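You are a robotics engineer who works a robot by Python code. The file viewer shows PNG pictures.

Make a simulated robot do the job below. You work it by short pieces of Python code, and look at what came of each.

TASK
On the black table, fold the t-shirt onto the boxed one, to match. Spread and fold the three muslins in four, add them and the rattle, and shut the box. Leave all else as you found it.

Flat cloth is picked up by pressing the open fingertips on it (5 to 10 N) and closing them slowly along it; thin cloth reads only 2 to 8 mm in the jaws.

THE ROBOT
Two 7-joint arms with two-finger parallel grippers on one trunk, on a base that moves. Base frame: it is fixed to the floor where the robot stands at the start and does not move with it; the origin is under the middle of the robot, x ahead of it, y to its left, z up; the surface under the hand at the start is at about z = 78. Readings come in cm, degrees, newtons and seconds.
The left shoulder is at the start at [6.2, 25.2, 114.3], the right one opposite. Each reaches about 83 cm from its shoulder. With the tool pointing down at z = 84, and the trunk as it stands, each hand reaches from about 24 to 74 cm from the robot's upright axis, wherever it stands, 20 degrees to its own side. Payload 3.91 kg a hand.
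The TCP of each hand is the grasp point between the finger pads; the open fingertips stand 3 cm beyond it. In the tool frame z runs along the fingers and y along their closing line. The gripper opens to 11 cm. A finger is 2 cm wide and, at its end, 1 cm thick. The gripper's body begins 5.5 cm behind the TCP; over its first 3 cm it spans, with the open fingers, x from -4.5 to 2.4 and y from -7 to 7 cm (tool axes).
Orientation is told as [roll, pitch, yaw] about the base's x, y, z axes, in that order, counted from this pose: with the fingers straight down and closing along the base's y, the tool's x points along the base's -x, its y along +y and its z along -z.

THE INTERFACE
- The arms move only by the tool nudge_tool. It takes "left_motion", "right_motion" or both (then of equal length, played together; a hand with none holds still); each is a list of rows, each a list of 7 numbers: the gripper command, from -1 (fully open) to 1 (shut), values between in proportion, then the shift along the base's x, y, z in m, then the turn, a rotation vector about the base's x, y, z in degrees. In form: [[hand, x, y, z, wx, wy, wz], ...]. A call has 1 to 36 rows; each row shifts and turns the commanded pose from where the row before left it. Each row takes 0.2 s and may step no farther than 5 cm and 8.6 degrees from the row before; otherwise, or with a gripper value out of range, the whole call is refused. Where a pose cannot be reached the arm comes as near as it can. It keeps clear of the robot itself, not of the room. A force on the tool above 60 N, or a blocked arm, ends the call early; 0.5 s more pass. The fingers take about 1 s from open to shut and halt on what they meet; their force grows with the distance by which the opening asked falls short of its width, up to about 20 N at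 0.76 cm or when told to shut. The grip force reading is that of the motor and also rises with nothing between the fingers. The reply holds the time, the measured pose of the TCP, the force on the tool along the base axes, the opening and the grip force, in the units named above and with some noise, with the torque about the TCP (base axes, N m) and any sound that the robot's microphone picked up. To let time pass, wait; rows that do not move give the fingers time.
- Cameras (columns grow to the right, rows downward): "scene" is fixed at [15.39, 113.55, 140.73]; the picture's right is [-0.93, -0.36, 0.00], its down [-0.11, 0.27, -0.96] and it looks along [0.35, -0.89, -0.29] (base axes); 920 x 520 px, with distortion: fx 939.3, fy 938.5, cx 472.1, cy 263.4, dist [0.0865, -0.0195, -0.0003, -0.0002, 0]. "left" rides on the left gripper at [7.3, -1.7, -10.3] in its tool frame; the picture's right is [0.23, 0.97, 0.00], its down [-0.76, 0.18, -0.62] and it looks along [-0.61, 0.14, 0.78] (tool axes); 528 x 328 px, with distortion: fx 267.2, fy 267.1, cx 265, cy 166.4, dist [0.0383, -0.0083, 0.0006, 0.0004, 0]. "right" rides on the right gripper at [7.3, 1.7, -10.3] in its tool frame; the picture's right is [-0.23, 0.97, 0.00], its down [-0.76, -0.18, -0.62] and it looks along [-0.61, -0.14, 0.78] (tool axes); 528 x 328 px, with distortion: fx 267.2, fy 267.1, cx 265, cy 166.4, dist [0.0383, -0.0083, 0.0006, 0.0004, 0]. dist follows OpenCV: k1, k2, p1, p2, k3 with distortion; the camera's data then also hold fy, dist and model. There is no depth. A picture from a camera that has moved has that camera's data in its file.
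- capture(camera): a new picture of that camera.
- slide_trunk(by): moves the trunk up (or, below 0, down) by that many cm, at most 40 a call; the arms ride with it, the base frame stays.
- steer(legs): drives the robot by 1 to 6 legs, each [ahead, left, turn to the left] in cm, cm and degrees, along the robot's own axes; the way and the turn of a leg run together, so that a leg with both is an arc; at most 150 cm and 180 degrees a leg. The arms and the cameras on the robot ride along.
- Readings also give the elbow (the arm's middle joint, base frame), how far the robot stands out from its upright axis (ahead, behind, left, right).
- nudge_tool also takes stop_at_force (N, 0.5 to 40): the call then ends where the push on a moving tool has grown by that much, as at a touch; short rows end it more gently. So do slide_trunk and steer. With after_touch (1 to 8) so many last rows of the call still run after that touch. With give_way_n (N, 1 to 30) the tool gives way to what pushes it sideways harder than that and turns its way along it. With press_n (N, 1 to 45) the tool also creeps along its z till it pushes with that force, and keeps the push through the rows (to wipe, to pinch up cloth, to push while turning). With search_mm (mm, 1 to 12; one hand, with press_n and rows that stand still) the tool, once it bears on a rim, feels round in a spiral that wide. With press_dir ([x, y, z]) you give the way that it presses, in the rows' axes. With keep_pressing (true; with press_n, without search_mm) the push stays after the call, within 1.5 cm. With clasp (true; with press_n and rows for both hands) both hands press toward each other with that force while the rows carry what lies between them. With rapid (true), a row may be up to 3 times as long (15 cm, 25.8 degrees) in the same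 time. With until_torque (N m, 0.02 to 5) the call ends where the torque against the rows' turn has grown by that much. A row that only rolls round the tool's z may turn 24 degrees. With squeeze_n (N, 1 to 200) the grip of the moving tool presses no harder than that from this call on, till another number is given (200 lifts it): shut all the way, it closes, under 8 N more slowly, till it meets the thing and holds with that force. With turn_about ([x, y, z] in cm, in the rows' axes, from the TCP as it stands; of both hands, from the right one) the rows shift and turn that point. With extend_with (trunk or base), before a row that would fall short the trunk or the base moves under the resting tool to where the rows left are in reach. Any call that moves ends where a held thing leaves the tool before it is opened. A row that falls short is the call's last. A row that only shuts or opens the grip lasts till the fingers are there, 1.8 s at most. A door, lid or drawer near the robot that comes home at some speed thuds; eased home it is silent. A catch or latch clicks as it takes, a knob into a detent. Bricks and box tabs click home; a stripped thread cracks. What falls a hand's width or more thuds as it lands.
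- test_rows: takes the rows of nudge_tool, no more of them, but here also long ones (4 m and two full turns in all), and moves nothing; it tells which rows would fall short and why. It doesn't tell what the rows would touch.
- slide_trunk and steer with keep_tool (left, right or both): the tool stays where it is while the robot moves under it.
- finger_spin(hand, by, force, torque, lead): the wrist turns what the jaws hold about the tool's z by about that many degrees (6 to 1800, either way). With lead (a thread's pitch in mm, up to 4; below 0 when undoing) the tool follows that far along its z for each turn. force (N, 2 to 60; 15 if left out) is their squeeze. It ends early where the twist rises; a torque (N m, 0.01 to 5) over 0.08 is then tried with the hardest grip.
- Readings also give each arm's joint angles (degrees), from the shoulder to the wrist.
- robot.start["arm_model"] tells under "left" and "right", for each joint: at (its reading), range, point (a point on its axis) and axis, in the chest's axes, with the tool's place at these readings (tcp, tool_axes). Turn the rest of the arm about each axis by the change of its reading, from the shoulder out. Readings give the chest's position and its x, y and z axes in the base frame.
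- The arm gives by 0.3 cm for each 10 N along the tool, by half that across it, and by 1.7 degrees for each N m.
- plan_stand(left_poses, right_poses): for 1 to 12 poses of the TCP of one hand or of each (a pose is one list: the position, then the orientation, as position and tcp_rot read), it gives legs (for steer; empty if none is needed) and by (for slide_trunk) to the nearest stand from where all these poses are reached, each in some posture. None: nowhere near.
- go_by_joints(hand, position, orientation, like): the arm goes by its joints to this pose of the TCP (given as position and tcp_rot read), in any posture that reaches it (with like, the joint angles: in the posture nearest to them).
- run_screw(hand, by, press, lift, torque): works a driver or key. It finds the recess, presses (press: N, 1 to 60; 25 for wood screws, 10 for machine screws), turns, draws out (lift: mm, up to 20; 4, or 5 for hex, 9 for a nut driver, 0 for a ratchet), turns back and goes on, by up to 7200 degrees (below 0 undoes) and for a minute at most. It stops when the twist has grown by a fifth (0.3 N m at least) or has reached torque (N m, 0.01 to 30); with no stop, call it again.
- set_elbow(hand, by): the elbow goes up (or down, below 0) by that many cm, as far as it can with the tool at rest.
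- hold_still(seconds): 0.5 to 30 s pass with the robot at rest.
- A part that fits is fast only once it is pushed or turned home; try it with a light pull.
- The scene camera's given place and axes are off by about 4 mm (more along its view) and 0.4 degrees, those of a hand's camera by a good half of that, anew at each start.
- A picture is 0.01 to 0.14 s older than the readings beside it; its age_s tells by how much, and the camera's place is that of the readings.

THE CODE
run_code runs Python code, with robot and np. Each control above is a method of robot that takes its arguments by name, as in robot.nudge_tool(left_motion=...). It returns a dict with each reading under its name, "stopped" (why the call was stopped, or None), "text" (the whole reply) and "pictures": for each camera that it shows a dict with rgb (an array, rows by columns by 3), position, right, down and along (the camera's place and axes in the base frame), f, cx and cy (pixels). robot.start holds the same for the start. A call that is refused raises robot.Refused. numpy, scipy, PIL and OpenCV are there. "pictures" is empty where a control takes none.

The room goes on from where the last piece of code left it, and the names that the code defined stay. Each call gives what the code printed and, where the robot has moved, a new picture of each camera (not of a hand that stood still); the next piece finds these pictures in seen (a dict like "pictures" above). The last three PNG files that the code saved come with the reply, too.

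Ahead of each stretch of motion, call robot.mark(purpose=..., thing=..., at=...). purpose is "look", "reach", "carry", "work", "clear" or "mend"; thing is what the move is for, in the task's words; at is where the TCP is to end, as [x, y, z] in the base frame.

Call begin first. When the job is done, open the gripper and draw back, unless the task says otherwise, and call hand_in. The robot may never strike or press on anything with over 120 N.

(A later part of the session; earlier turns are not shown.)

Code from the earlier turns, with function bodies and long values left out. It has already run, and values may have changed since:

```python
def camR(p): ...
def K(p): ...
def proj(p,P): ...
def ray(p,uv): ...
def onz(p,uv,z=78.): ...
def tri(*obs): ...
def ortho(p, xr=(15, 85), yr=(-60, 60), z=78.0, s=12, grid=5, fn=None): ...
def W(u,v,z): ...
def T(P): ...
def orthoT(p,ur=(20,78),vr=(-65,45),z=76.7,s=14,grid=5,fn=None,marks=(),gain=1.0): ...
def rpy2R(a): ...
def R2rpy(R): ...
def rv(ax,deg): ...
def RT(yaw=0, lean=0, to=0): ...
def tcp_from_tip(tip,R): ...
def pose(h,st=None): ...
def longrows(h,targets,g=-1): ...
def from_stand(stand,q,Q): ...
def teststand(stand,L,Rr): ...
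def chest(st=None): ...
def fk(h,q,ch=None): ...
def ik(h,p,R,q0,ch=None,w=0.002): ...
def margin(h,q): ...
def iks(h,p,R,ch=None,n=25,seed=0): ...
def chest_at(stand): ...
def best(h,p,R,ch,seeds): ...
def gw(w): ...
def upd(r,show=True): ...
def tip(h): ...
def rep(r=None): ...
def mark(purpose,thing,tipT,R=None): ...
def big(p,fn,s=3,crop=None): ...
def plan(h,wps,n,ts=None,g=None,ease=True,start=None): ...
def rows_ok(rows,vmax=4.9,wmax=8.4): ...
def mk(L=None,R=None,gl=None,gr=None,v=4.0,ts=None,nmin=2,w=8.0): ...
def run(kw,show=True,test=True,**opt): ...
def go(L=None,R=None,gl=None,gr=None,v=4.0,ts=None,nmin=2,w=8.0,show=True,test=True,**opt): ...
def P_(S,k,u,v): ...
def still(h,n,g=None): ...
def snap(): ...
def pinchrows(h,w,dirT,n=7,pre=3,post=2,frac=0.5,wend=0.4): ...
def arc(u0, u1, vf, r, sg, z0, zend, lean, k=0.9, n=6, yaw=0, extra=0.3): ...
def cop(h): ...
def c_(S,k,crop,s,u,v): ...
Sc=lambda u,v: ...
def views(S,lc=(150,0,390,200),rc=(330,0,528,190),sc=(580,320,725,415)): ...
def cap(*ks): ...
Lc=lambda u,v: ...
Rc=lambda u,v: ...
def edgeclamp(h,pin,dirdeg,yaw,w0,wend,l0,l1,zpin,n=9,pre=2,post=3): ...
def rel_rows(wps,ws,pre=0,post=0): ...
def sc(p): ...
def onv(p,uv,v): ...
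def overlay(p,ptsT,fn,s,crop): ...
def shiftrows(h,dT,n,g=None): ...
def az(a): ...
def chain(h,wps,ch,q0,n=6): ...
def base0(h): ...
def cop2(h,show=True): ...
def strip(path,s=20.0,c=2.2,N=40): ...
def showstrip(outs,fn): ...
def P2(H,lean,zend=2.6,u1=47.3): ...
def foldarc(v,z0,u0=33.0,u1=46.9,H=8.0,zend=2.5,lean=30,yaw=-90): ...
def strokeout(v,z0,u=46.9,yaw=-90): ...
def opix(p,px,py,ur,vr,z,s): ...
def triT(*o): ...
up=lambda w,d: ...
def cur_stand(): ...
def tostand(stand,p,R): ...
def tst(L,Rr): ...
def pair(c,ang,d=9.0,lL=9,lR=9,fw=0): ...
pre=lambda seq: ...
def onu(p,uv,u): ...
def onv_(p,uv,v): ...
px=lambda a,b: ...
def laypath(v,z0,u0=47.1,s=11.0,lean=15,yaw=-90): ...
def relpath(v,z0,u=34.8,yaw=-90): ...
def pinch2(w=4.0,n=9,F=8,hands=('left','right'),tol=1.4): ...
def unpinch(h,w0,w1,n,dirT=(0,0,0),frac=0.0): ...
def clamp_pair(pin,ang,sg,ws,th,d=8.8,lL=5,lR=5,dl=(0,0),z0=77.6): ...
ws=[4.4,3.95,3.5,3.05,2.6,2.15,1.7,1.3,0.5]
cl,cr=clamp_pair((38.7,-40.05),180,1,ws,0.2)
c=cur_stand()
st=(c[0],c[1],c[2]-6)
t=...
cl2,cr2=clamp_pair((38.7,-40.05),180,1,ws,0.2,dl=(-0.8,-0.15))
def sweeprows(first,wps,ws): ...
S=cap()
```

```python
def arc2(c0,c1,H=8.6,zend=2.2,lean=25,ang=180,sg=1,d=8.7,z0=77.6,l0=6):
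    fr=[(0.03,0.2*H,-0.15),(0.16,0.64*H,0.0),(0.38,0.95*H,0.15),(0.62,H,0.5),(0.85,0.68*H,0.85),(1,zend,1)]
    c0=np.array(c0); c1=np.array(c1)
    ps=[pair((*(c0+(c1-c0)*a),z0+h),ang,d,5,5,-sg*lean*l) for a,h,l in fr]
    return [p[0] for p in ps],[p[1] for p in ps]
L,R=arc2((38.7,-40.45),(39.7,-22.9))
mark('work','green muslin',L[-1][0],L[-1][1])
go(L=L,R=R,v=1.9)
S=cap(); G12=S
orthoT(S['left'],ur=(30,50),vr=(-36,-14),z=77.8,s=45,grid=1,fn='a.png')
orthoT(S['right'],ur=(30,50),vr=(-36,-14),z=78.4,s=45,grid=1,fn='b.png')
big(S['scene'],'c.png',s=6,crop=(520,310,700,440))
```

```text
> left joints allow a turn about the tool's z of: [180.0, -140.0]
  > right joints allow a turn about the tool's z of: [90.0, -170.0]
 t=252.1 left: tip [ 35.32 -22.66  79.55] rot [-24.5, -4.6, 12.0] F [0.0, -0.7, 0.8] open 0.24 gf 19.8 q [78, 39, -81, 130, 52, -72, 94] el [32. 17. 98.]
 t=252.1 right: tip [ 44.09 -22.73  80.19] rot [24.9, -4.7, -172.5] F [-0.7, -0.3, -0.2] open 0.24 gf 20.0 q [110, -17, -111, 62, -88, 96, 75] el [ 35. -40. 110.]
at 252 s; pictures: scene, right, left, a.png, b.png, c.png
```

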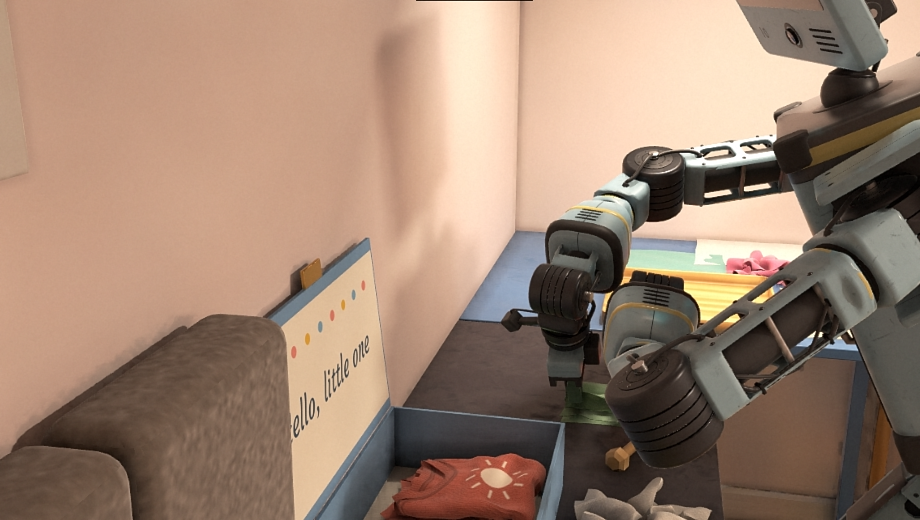

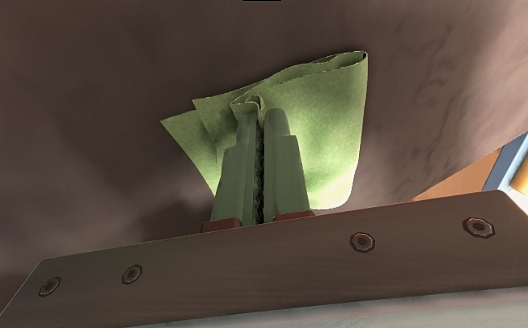

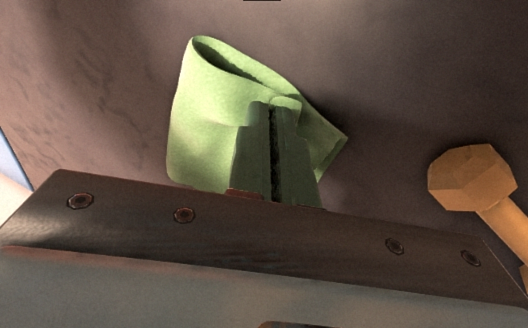

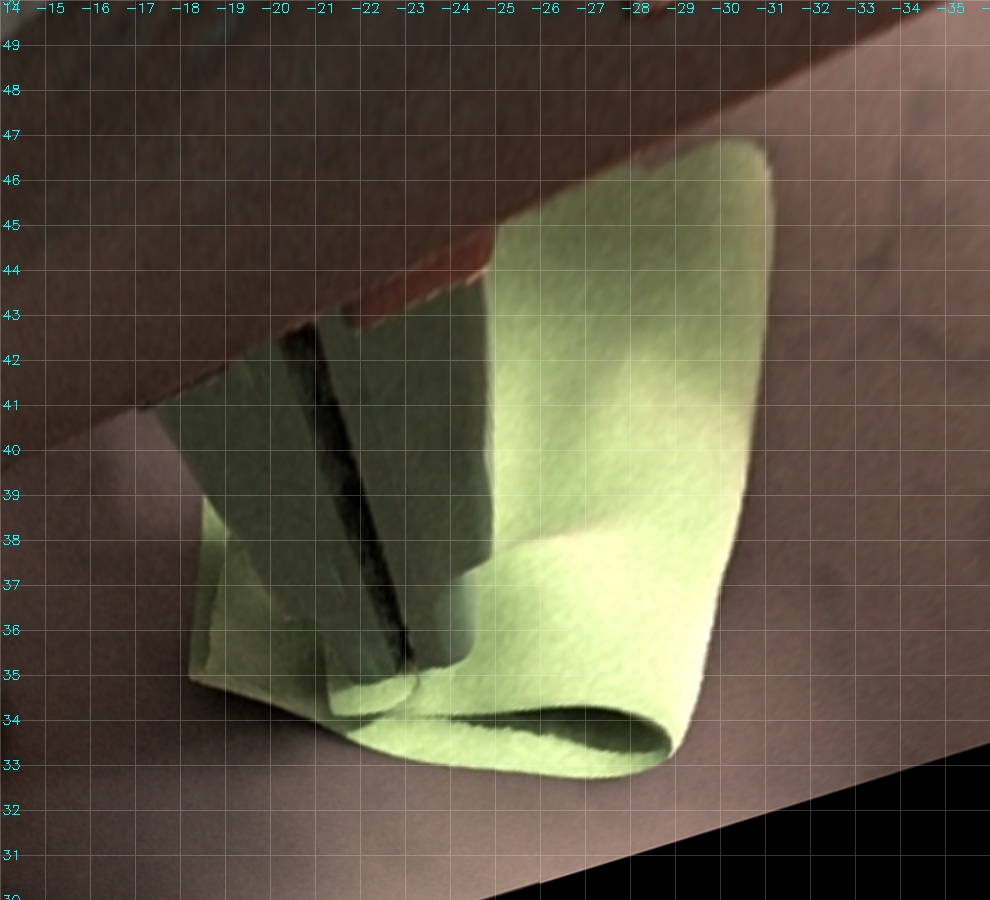

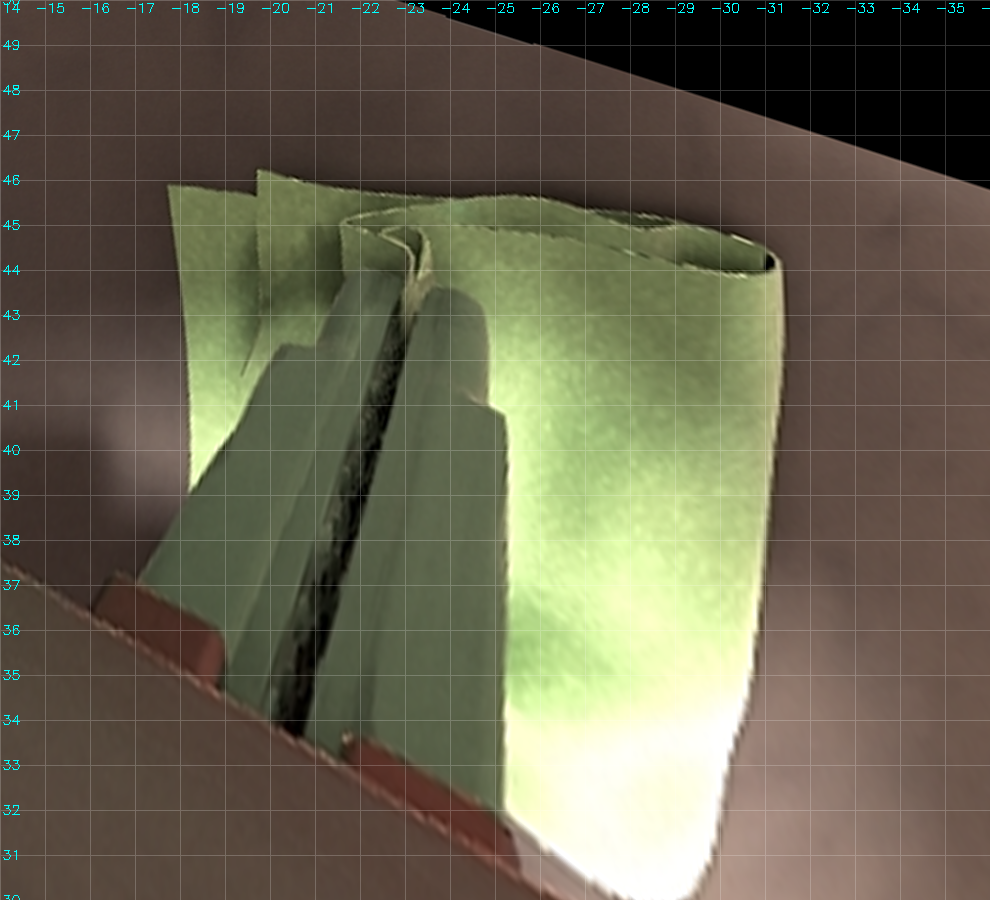

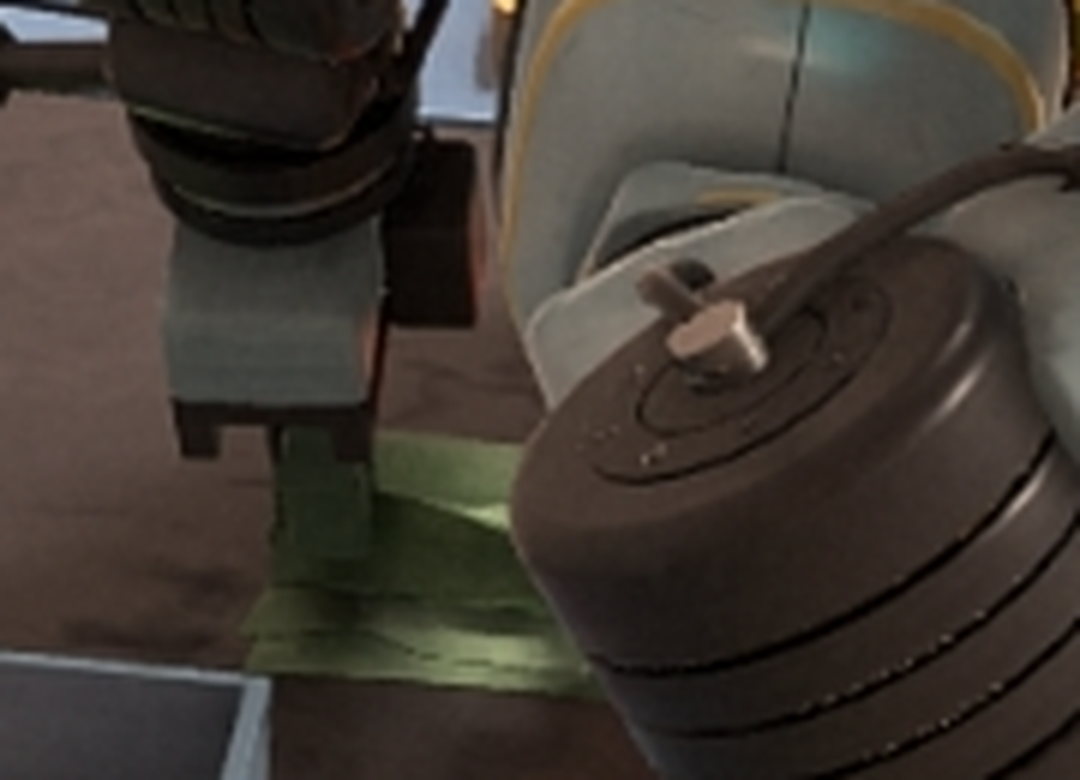

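```python
ps=[pair((39.9,-25.5,86),180,8.7,5,5,-12),pair((40.3,-29,95),180,8.7,5,5,-2),pair((40.5,-35.5,101.3),180,8.7,5,5,0)]
mark('mend','green muslin',ps[-1][0][0],ps[-1][0][1])
go(L=[p[0] for p in ps],R=[p[1] for p in ps],v=2.8)
S=cap(); big(S['left'],'a.png',s=4,crop=(150,0,400,200)); big(S['right'],'b.png',s=4,crop=(150,0,400,200)); big(S['scene'],'c.png',s=5,crop=(510,200,710,420))
```

```text
> left joints allow a turn about the tool's z of: [270.0, -60.0]
  > right joints allow a turn about the tool's z of: [130.0, -180.0]
 t=255.3 left: tip [ 36.1  -35.59 101.37] rot [0.1, -5.0, 10.2] F [2.1, 0.1, 0.6] open 0.24 gf 19.9 q [123, 0, -81, 100, 94, -99, 107] el [ 41.  -6. 119.]
 t=255.3 right: tip [ 44.76 -35.55 101.89] rot [0.3, -5.0, -169.9] F [-3.2, -0.1, -0.7] open 0.24 gf 19.7 q [127, 23, -88, 97, -75, 97, 69] el [ 33. -63. 120.]
at 256 s; pictures: scene, right, left, a.png, b.png, c.png
```

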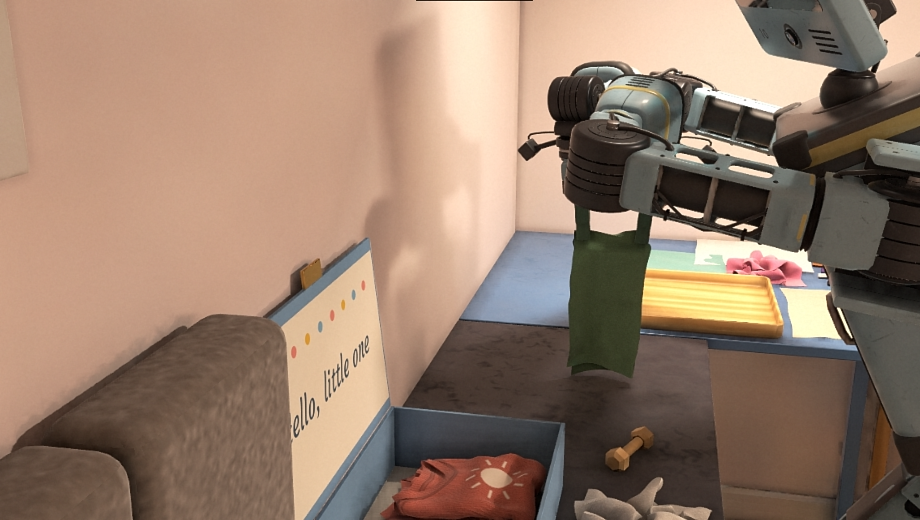

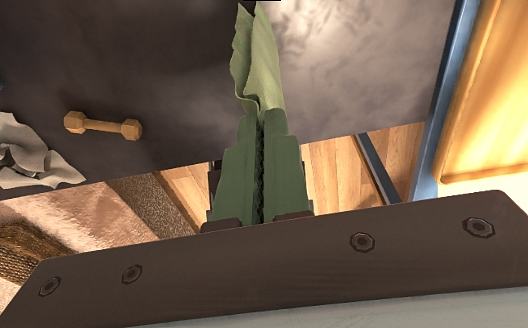

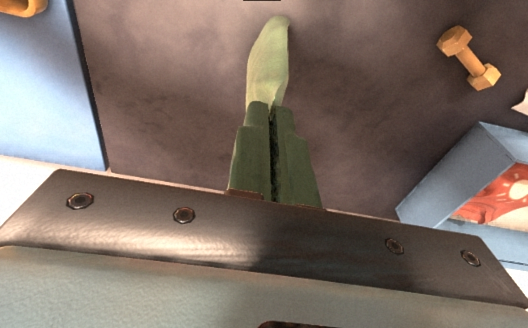

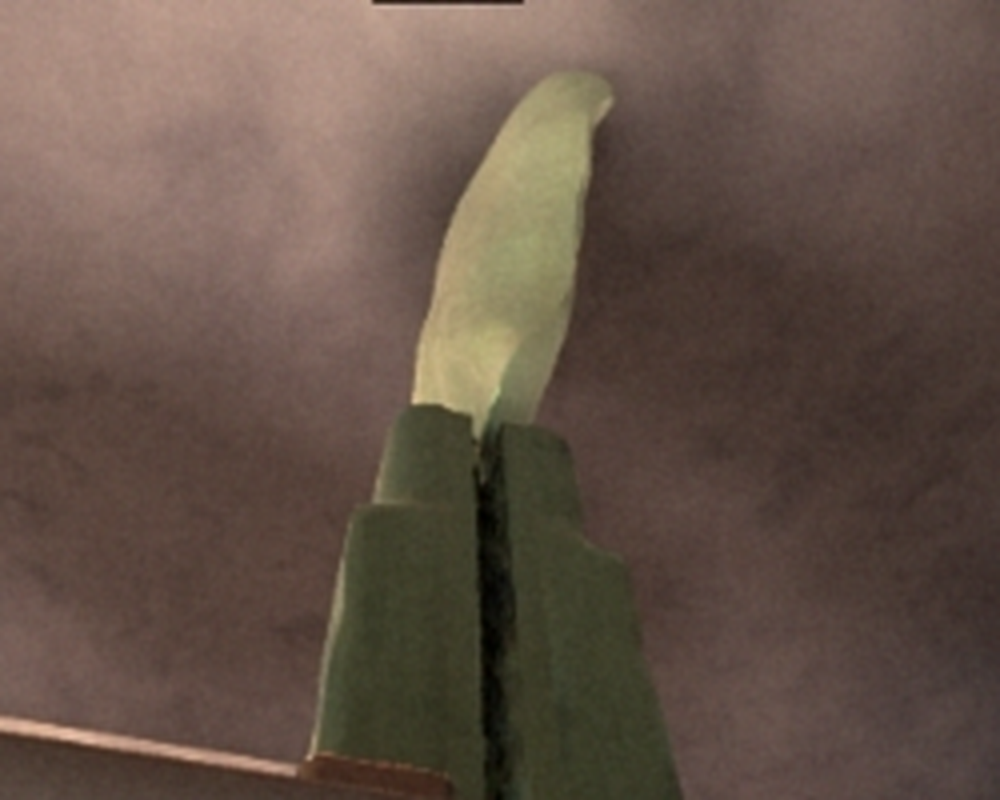

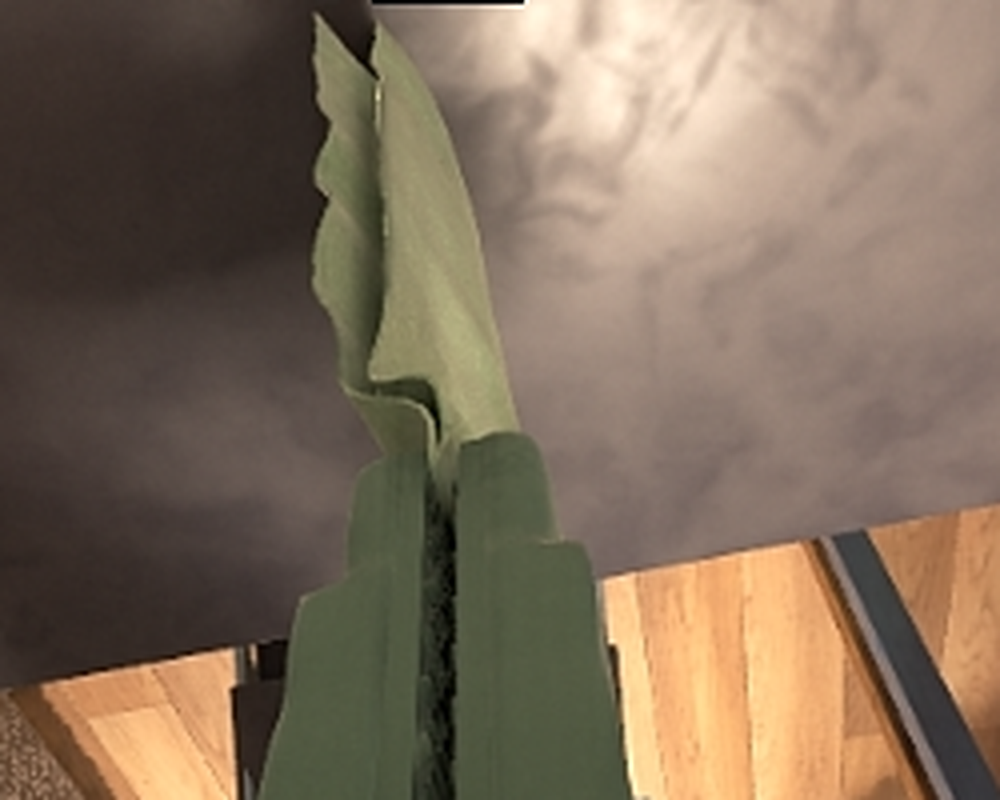

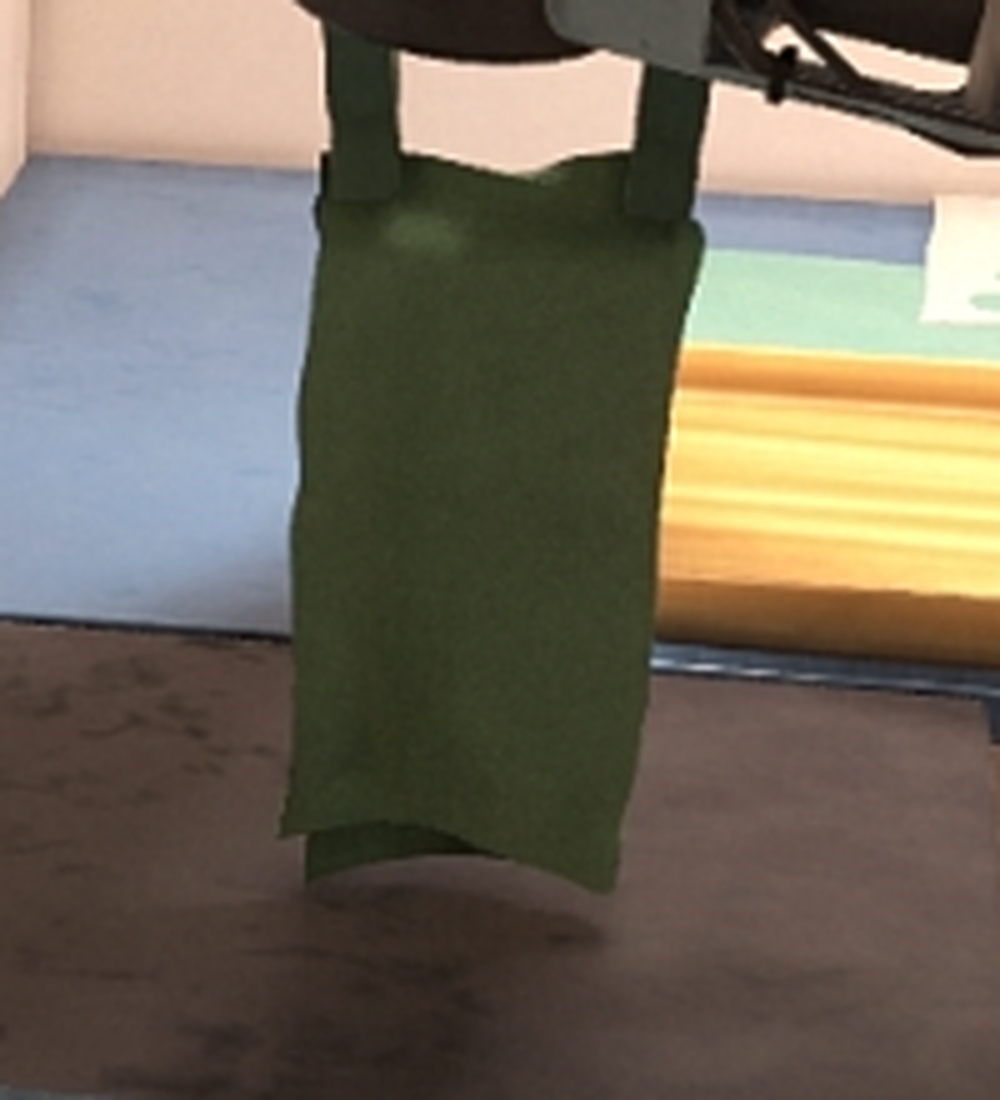

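```python
p=sc(S['scene'])
for n,(a,b),v in [('near bottom',(610,892),-35.2),('far top-layer',(280,836),-34.3),('far other layer',(306,884),-35.5),('left tip',(660,218),-34.6),('right tip',(365,200),-34.6)]:
    print(n,onv_(p,c_(S,'scene',(510,200),5,a,b)[1],v).round(2))
print(triT((p,c_(S,'scene',(510,200),5,610,892)[1]),c_(S,'left',(150,0),4,590,85)))
print(triT((p,c_(S,'scene',(510,200),5,280,836)[1]),c_(S,'right',(150,0),4,316,12)))
print(triT((p,c_(S,'scene',(510,200),5,306,884)[1]),c_(S,'right',(150,0),4,378,22)))
```

```text
near bottom [ 36.2  -35.2   78.16]
far top-layer [ 46.9  -34.3   79.59]
far other layer [ 46.1  -35.5   77.43]
left tip [ 35.8  -34.6  101.22]
right tip [ 44.92 -34.6  101.32]
(array([ 36.09, -32.15,  79.46]), array([0.09, 0.09]))
(array([ 46.74, -32.5 ,  80.36]), array([0.01, 0.01]))
(array([ 45.82, -33.88,  78.18]), array([0.15, 0.15]))
at 256 s; pictures: none, as the robot has not moved
```

```python
ps=[pair((40.5,v,z),180,8.55,5,5,0) for v,z in [(-31.5,100.6),(-27,95.6),(-22.3,90.2)]]
mark('work','green muslin',ps[-1][0][0],ps[-1][0][1])
go(L=[p[0] for p in ps],R=[p[1] for p in ps],v=1.8)
S=cap(); G13=S
orthoT(S['left'],ur=(30,50),vr=(-40,-16),z=77.8,s=42,grid=1,fn='a.png')
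orthoT(S['right'],ur=(30,50),vr=(-40,-16),z=78.4,s=42,grid=1,fn='b.png')
big(S['scene'],'c.png',s=6,crop=(520,290,700,440))
```

```text
> left joints allow a turn about the tool's z of: [280.0, -70.0]
  > right joints allow a turn about the tool's z of: [100.0, -170.0]
 t=259.2 left: tip [ 36.21 -22.28  90.08] rot [-0.1, -4.9, 9.7] F [0.2, 0.0, 0.4] open 0.24 gf 19.9 q [111, 24, -90, 125, 81, -92, 107] el [ 41.   8. 112.]
 t=259.2 right: tip [ 44.84 -22.23  90.73] rot [-0.1, -4.8, -169.9] F [-1.0, -0.1, -0.7] open 0.24 gf 20.1 q [117, 2, -94, 84, -84, 87, 75] el [ 36. -51. 115.]
at 260 s; pictures: scene, right, left, a.png, b.png, c.png
```

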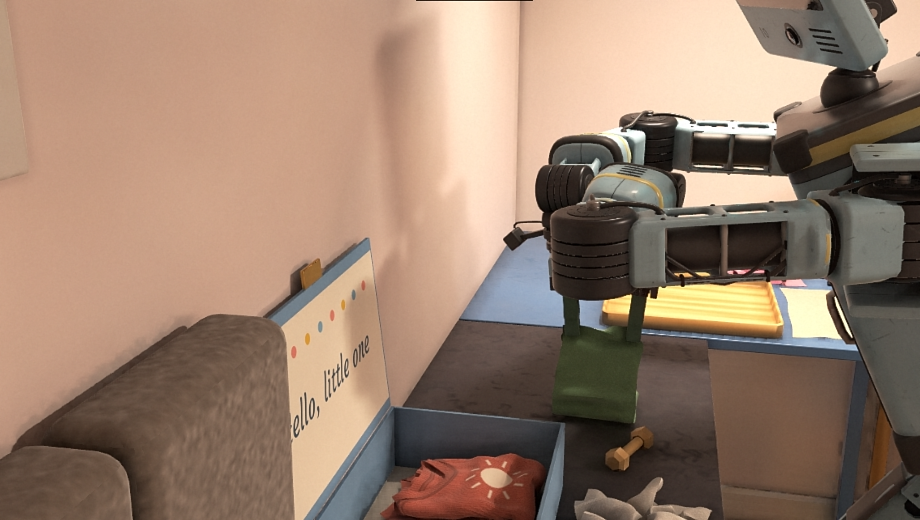

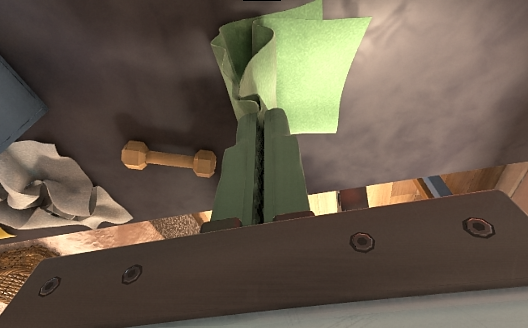

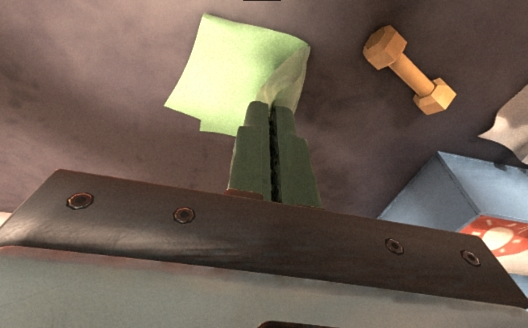

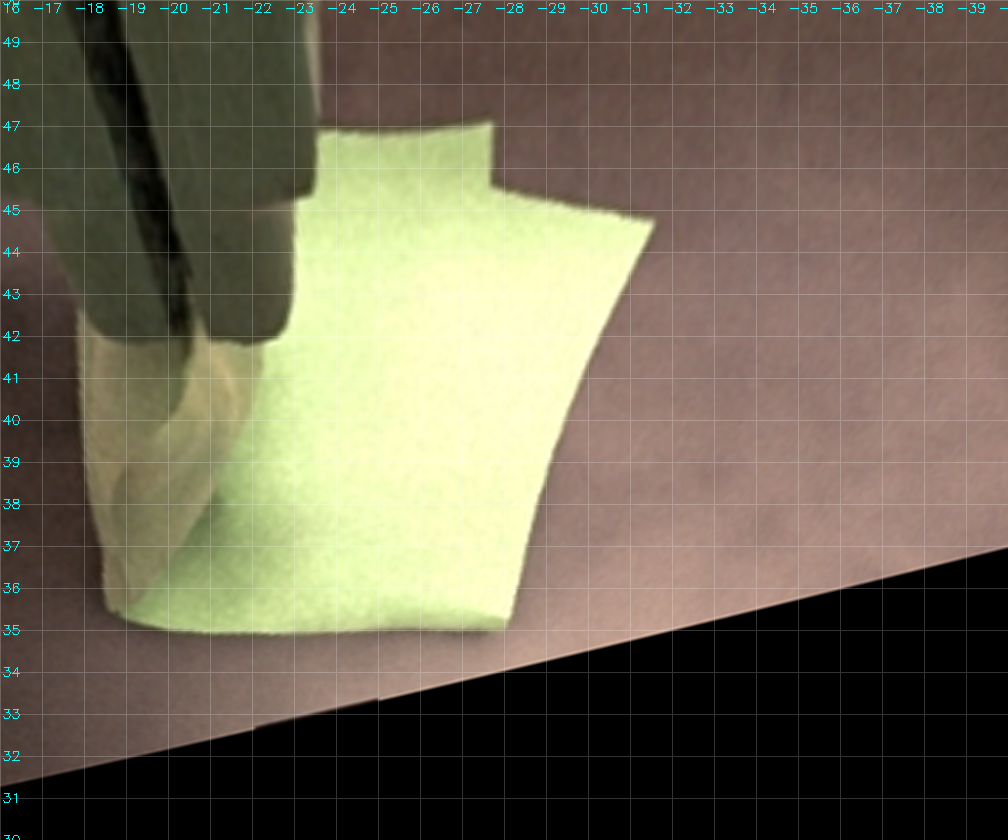

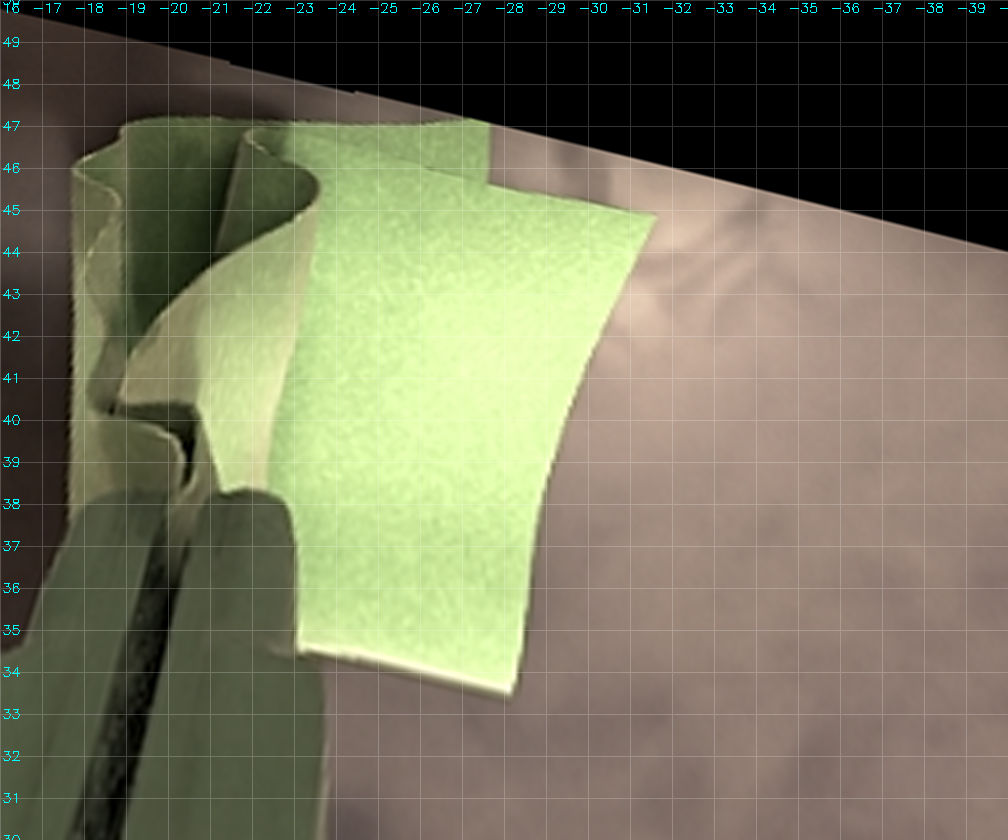

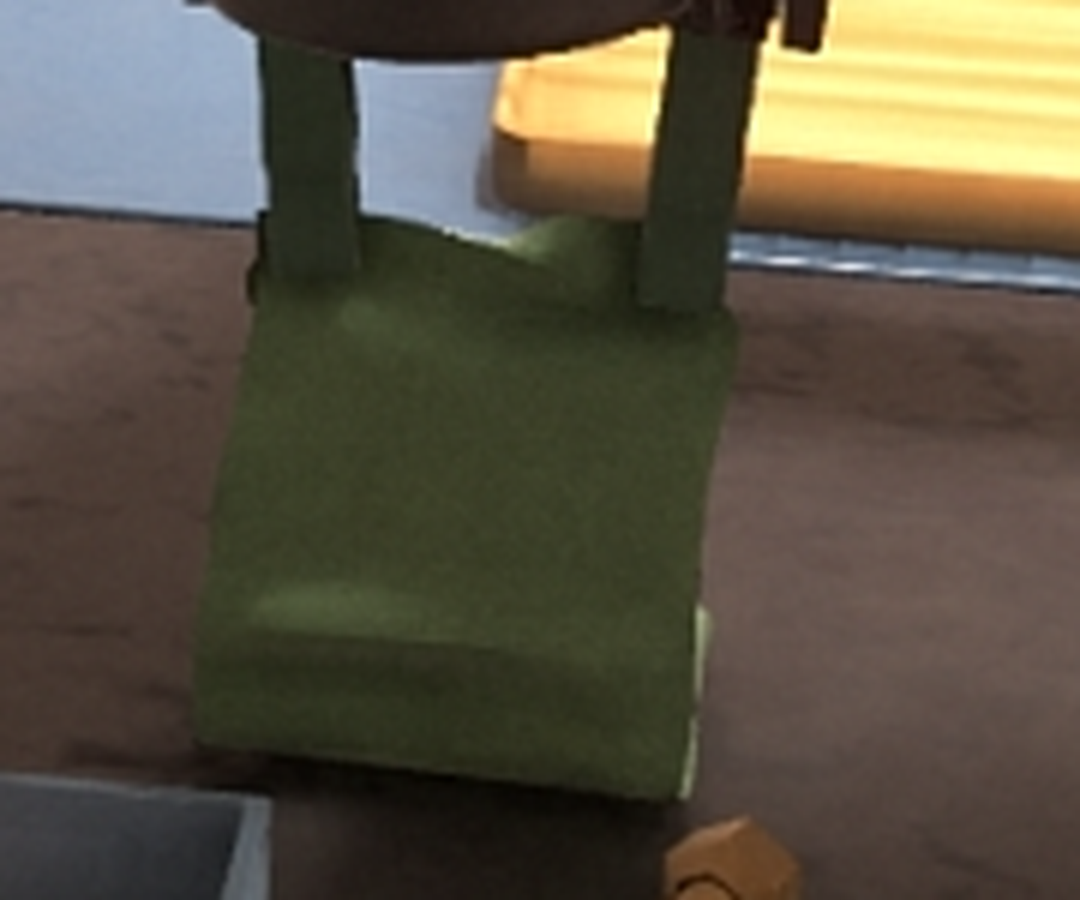

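```python
P=lambda u,v,z,fw=0:pair((u,v,z),180,8.55,5,5,fw)
ps1=[P(41.5,-21,96),P(43,-15.5,101.6)]
ps2=[P(43,-20.5,100.0,1),P(42.6,-30,91.6,4),P(42.2,-39,82.2,7),P(42,-42.3,78.7,7)]
t=tst([p[0] for p in ps1+ps2],[p[1] for p in ps1+ps2]); print(t[:300])
if t.startswith('every'):
    mark('mend','green muslin',ps2[-1][0][0],ps2[-1][0][1])
    go(L=[p[0] for p in ps1],R=[p[1] for p in ps1],v=2.2,show=False)
    S=cap('scene'); big(S['scene'],'c.png',s=5,crop=(490,210,690,440))
    go(L=[p[0] for p in ps2],R=[p[1] for p in ps2],v=3.0)
    S=cap(); G14=S
    orthoT(S['left'],ur=(32,54),vr=(-48,-14),z=77.8,s=32,grid=1,fn='a.png')
    orthoT(sc(S['scene']),ur=(32,54),vr=(-48,-14),z=77.8,s=32,grid=1,fn='b.png')
```

```text
every row is in reach
  > left joints allow a turn about the tool's z of: [40.0, -80.0]
  > right joints allow a turn about the tool's z of: [110.0, -170.0]
 t=266.0 left: tip [ 37.69 -42.36  78.68] rot [7.1, -5.0, 9.6] F [-0.4, -0.3, 1.2] open 0.24 gf 20.1 q [103, -17, -101, 72, 76, -87, 98] el [ 37. -15. 107.]
 t=266.0 right: tip [ 46.26 -42.37  79.3 ] rot [-7.1, -5.2, -169.5] F [-0.6, 0.0, -0.3] open 0.24 gf 20.2 q [105, 34, -98, 95, -92, 74, 55] el [ 29. -68. 108.]
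at 266 s; pictures: scene, right, left, c.png, a.png, b.png
```

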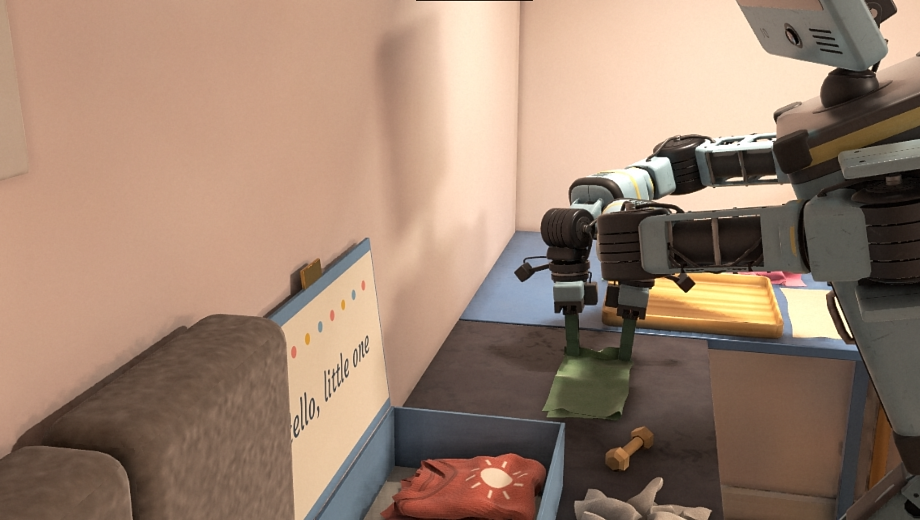

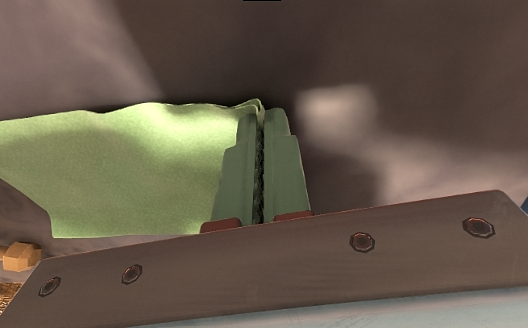

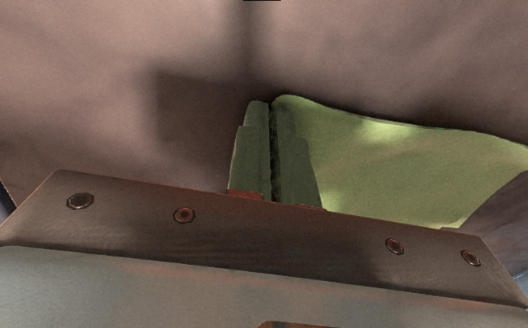

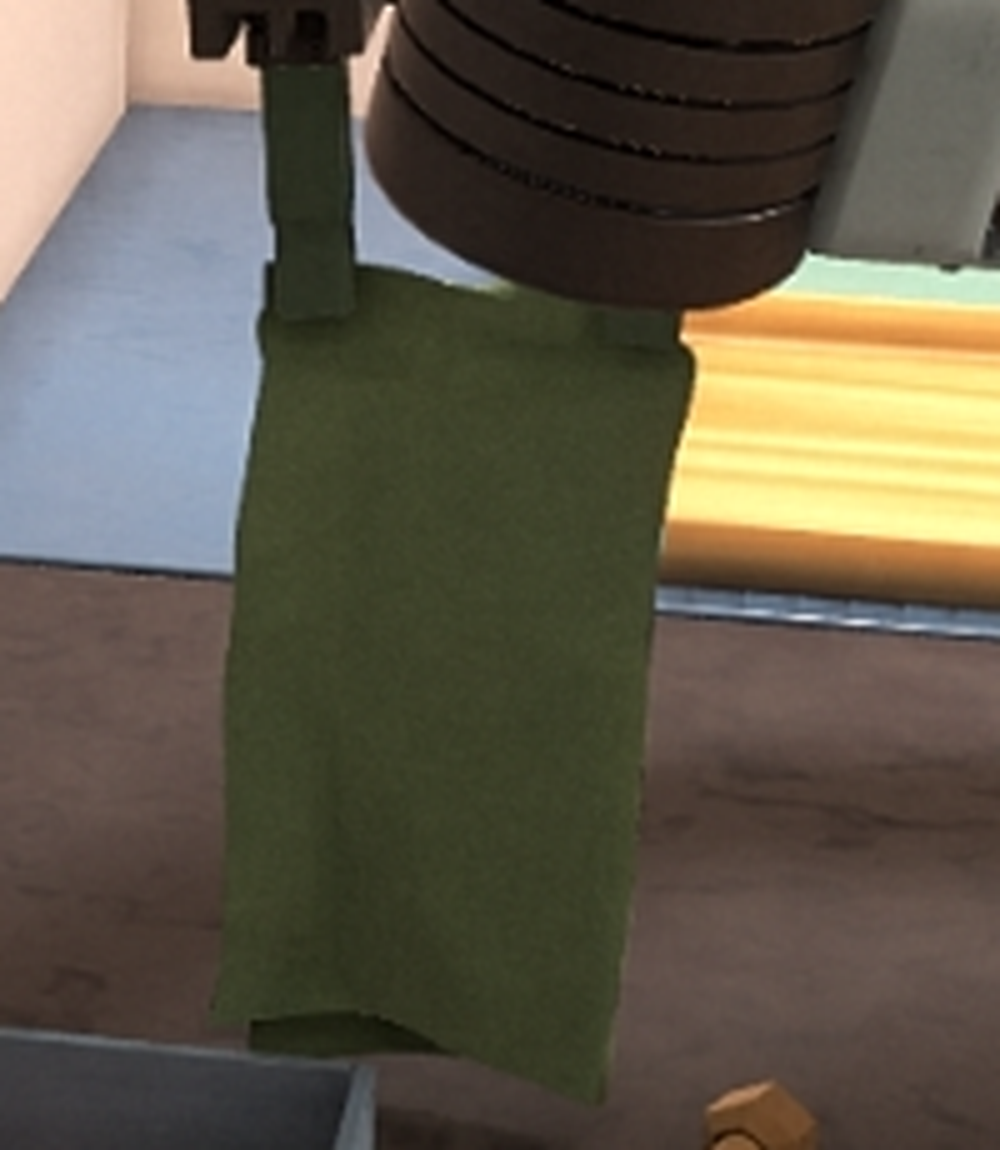

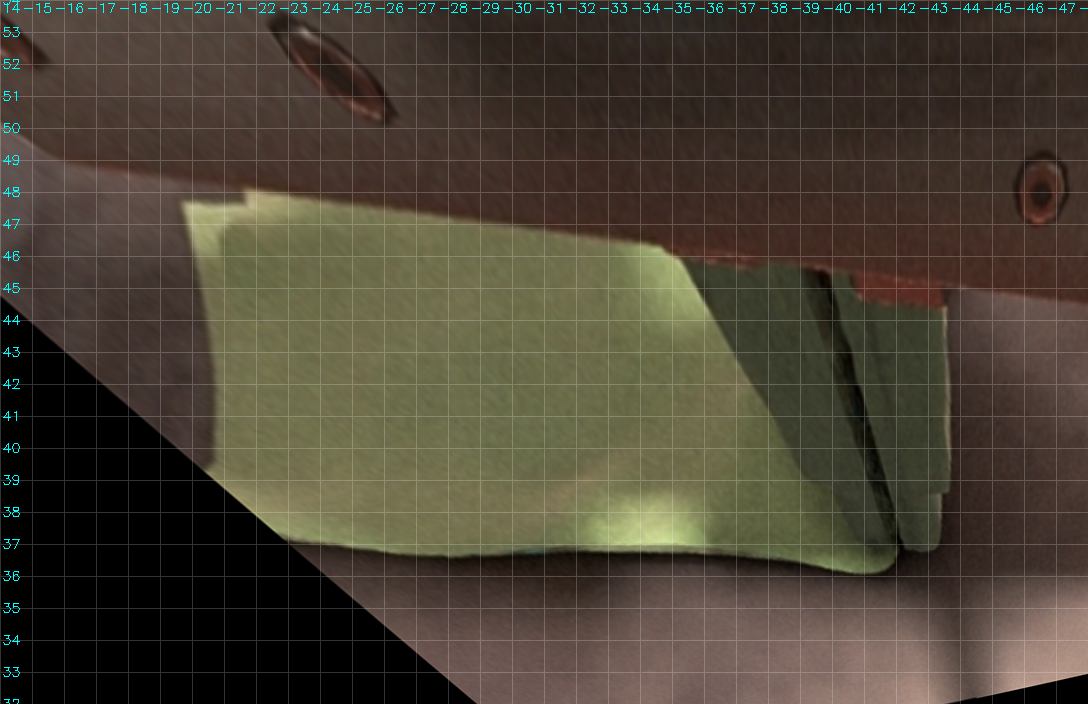

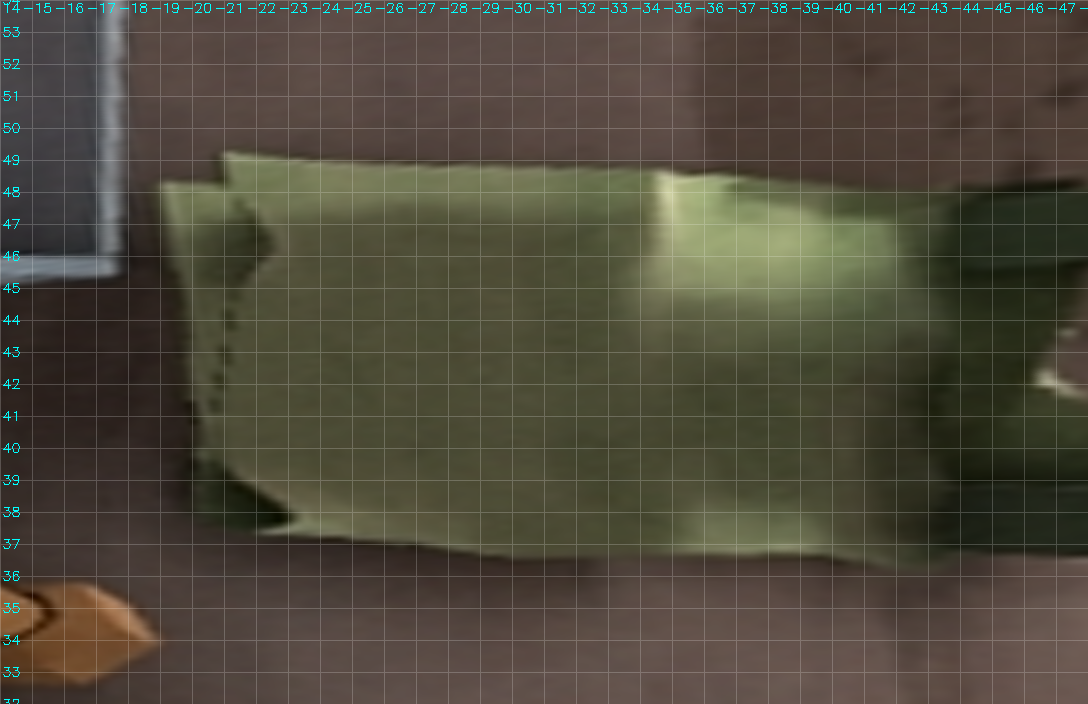

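```python
mark('clear','green muslin',(38,-32.3,84),RT(0))
Pd=lambda u,v,z,fw=0,d=8.8:pair((u,v,z),180,d,5,5,fw)
ps=[Pd(42,-42.6,78.9,5,8.6),Pd(42,-42.2,82,2),Pd(42.6,-32.3,84.5,0,9.4)]
go(L=[p[0] for p in ps],R=[p[1] for p in ps],ts=[0.3,0.5,1],gl=[(0,0),(0.28,3),(0.5,3),(0.7,4),(1,4)],gr=[(0,0),(0.28,3),(0.5,3),(0.7,4),(1,4)],v=3,nmin=11)
S=cap(); G15=S
orthoT(S['left'],ur=(32,54),vr=(-48,-14),z=77.8,s=32,grid=1,fn='a.png')
orthoT(S['right'],ur=(32,54),vr=(-48,-14),z=78.4,s=32,grid=1,fn='b.png')
big(S['scene'],'c.png',s=6,crop=(500,310,680,440))
```

```text
> left joints allow a turn about the tool's z of: [280.0, -80.0]
  > right joints allow a turn about the tool's z of: [100.0, -230.0]
 t=268.6 left: tip [ 37.92 -32.31  84.49] rot [-0.2, -5.1, 10.1] F [0.0, -0.2, 0.2] open 4.05 gf 0.0 q [108, 6, -96, 104, 75, -86, 105] el [ 41.  -2. 109.]
 t=268.6 right: tip [ 47.33 -32.26  85.07] rot [-0.1, -4.7, -170.1] F [-0.6, 0.1, -0.3] open 4.01 gf 0.0 q [111, 16, -96, 89, -90, 84, 67] el [ 35. -59. 111.]
at 269 s; pictures: scene, right, left, a.png, b.png, c.png
```

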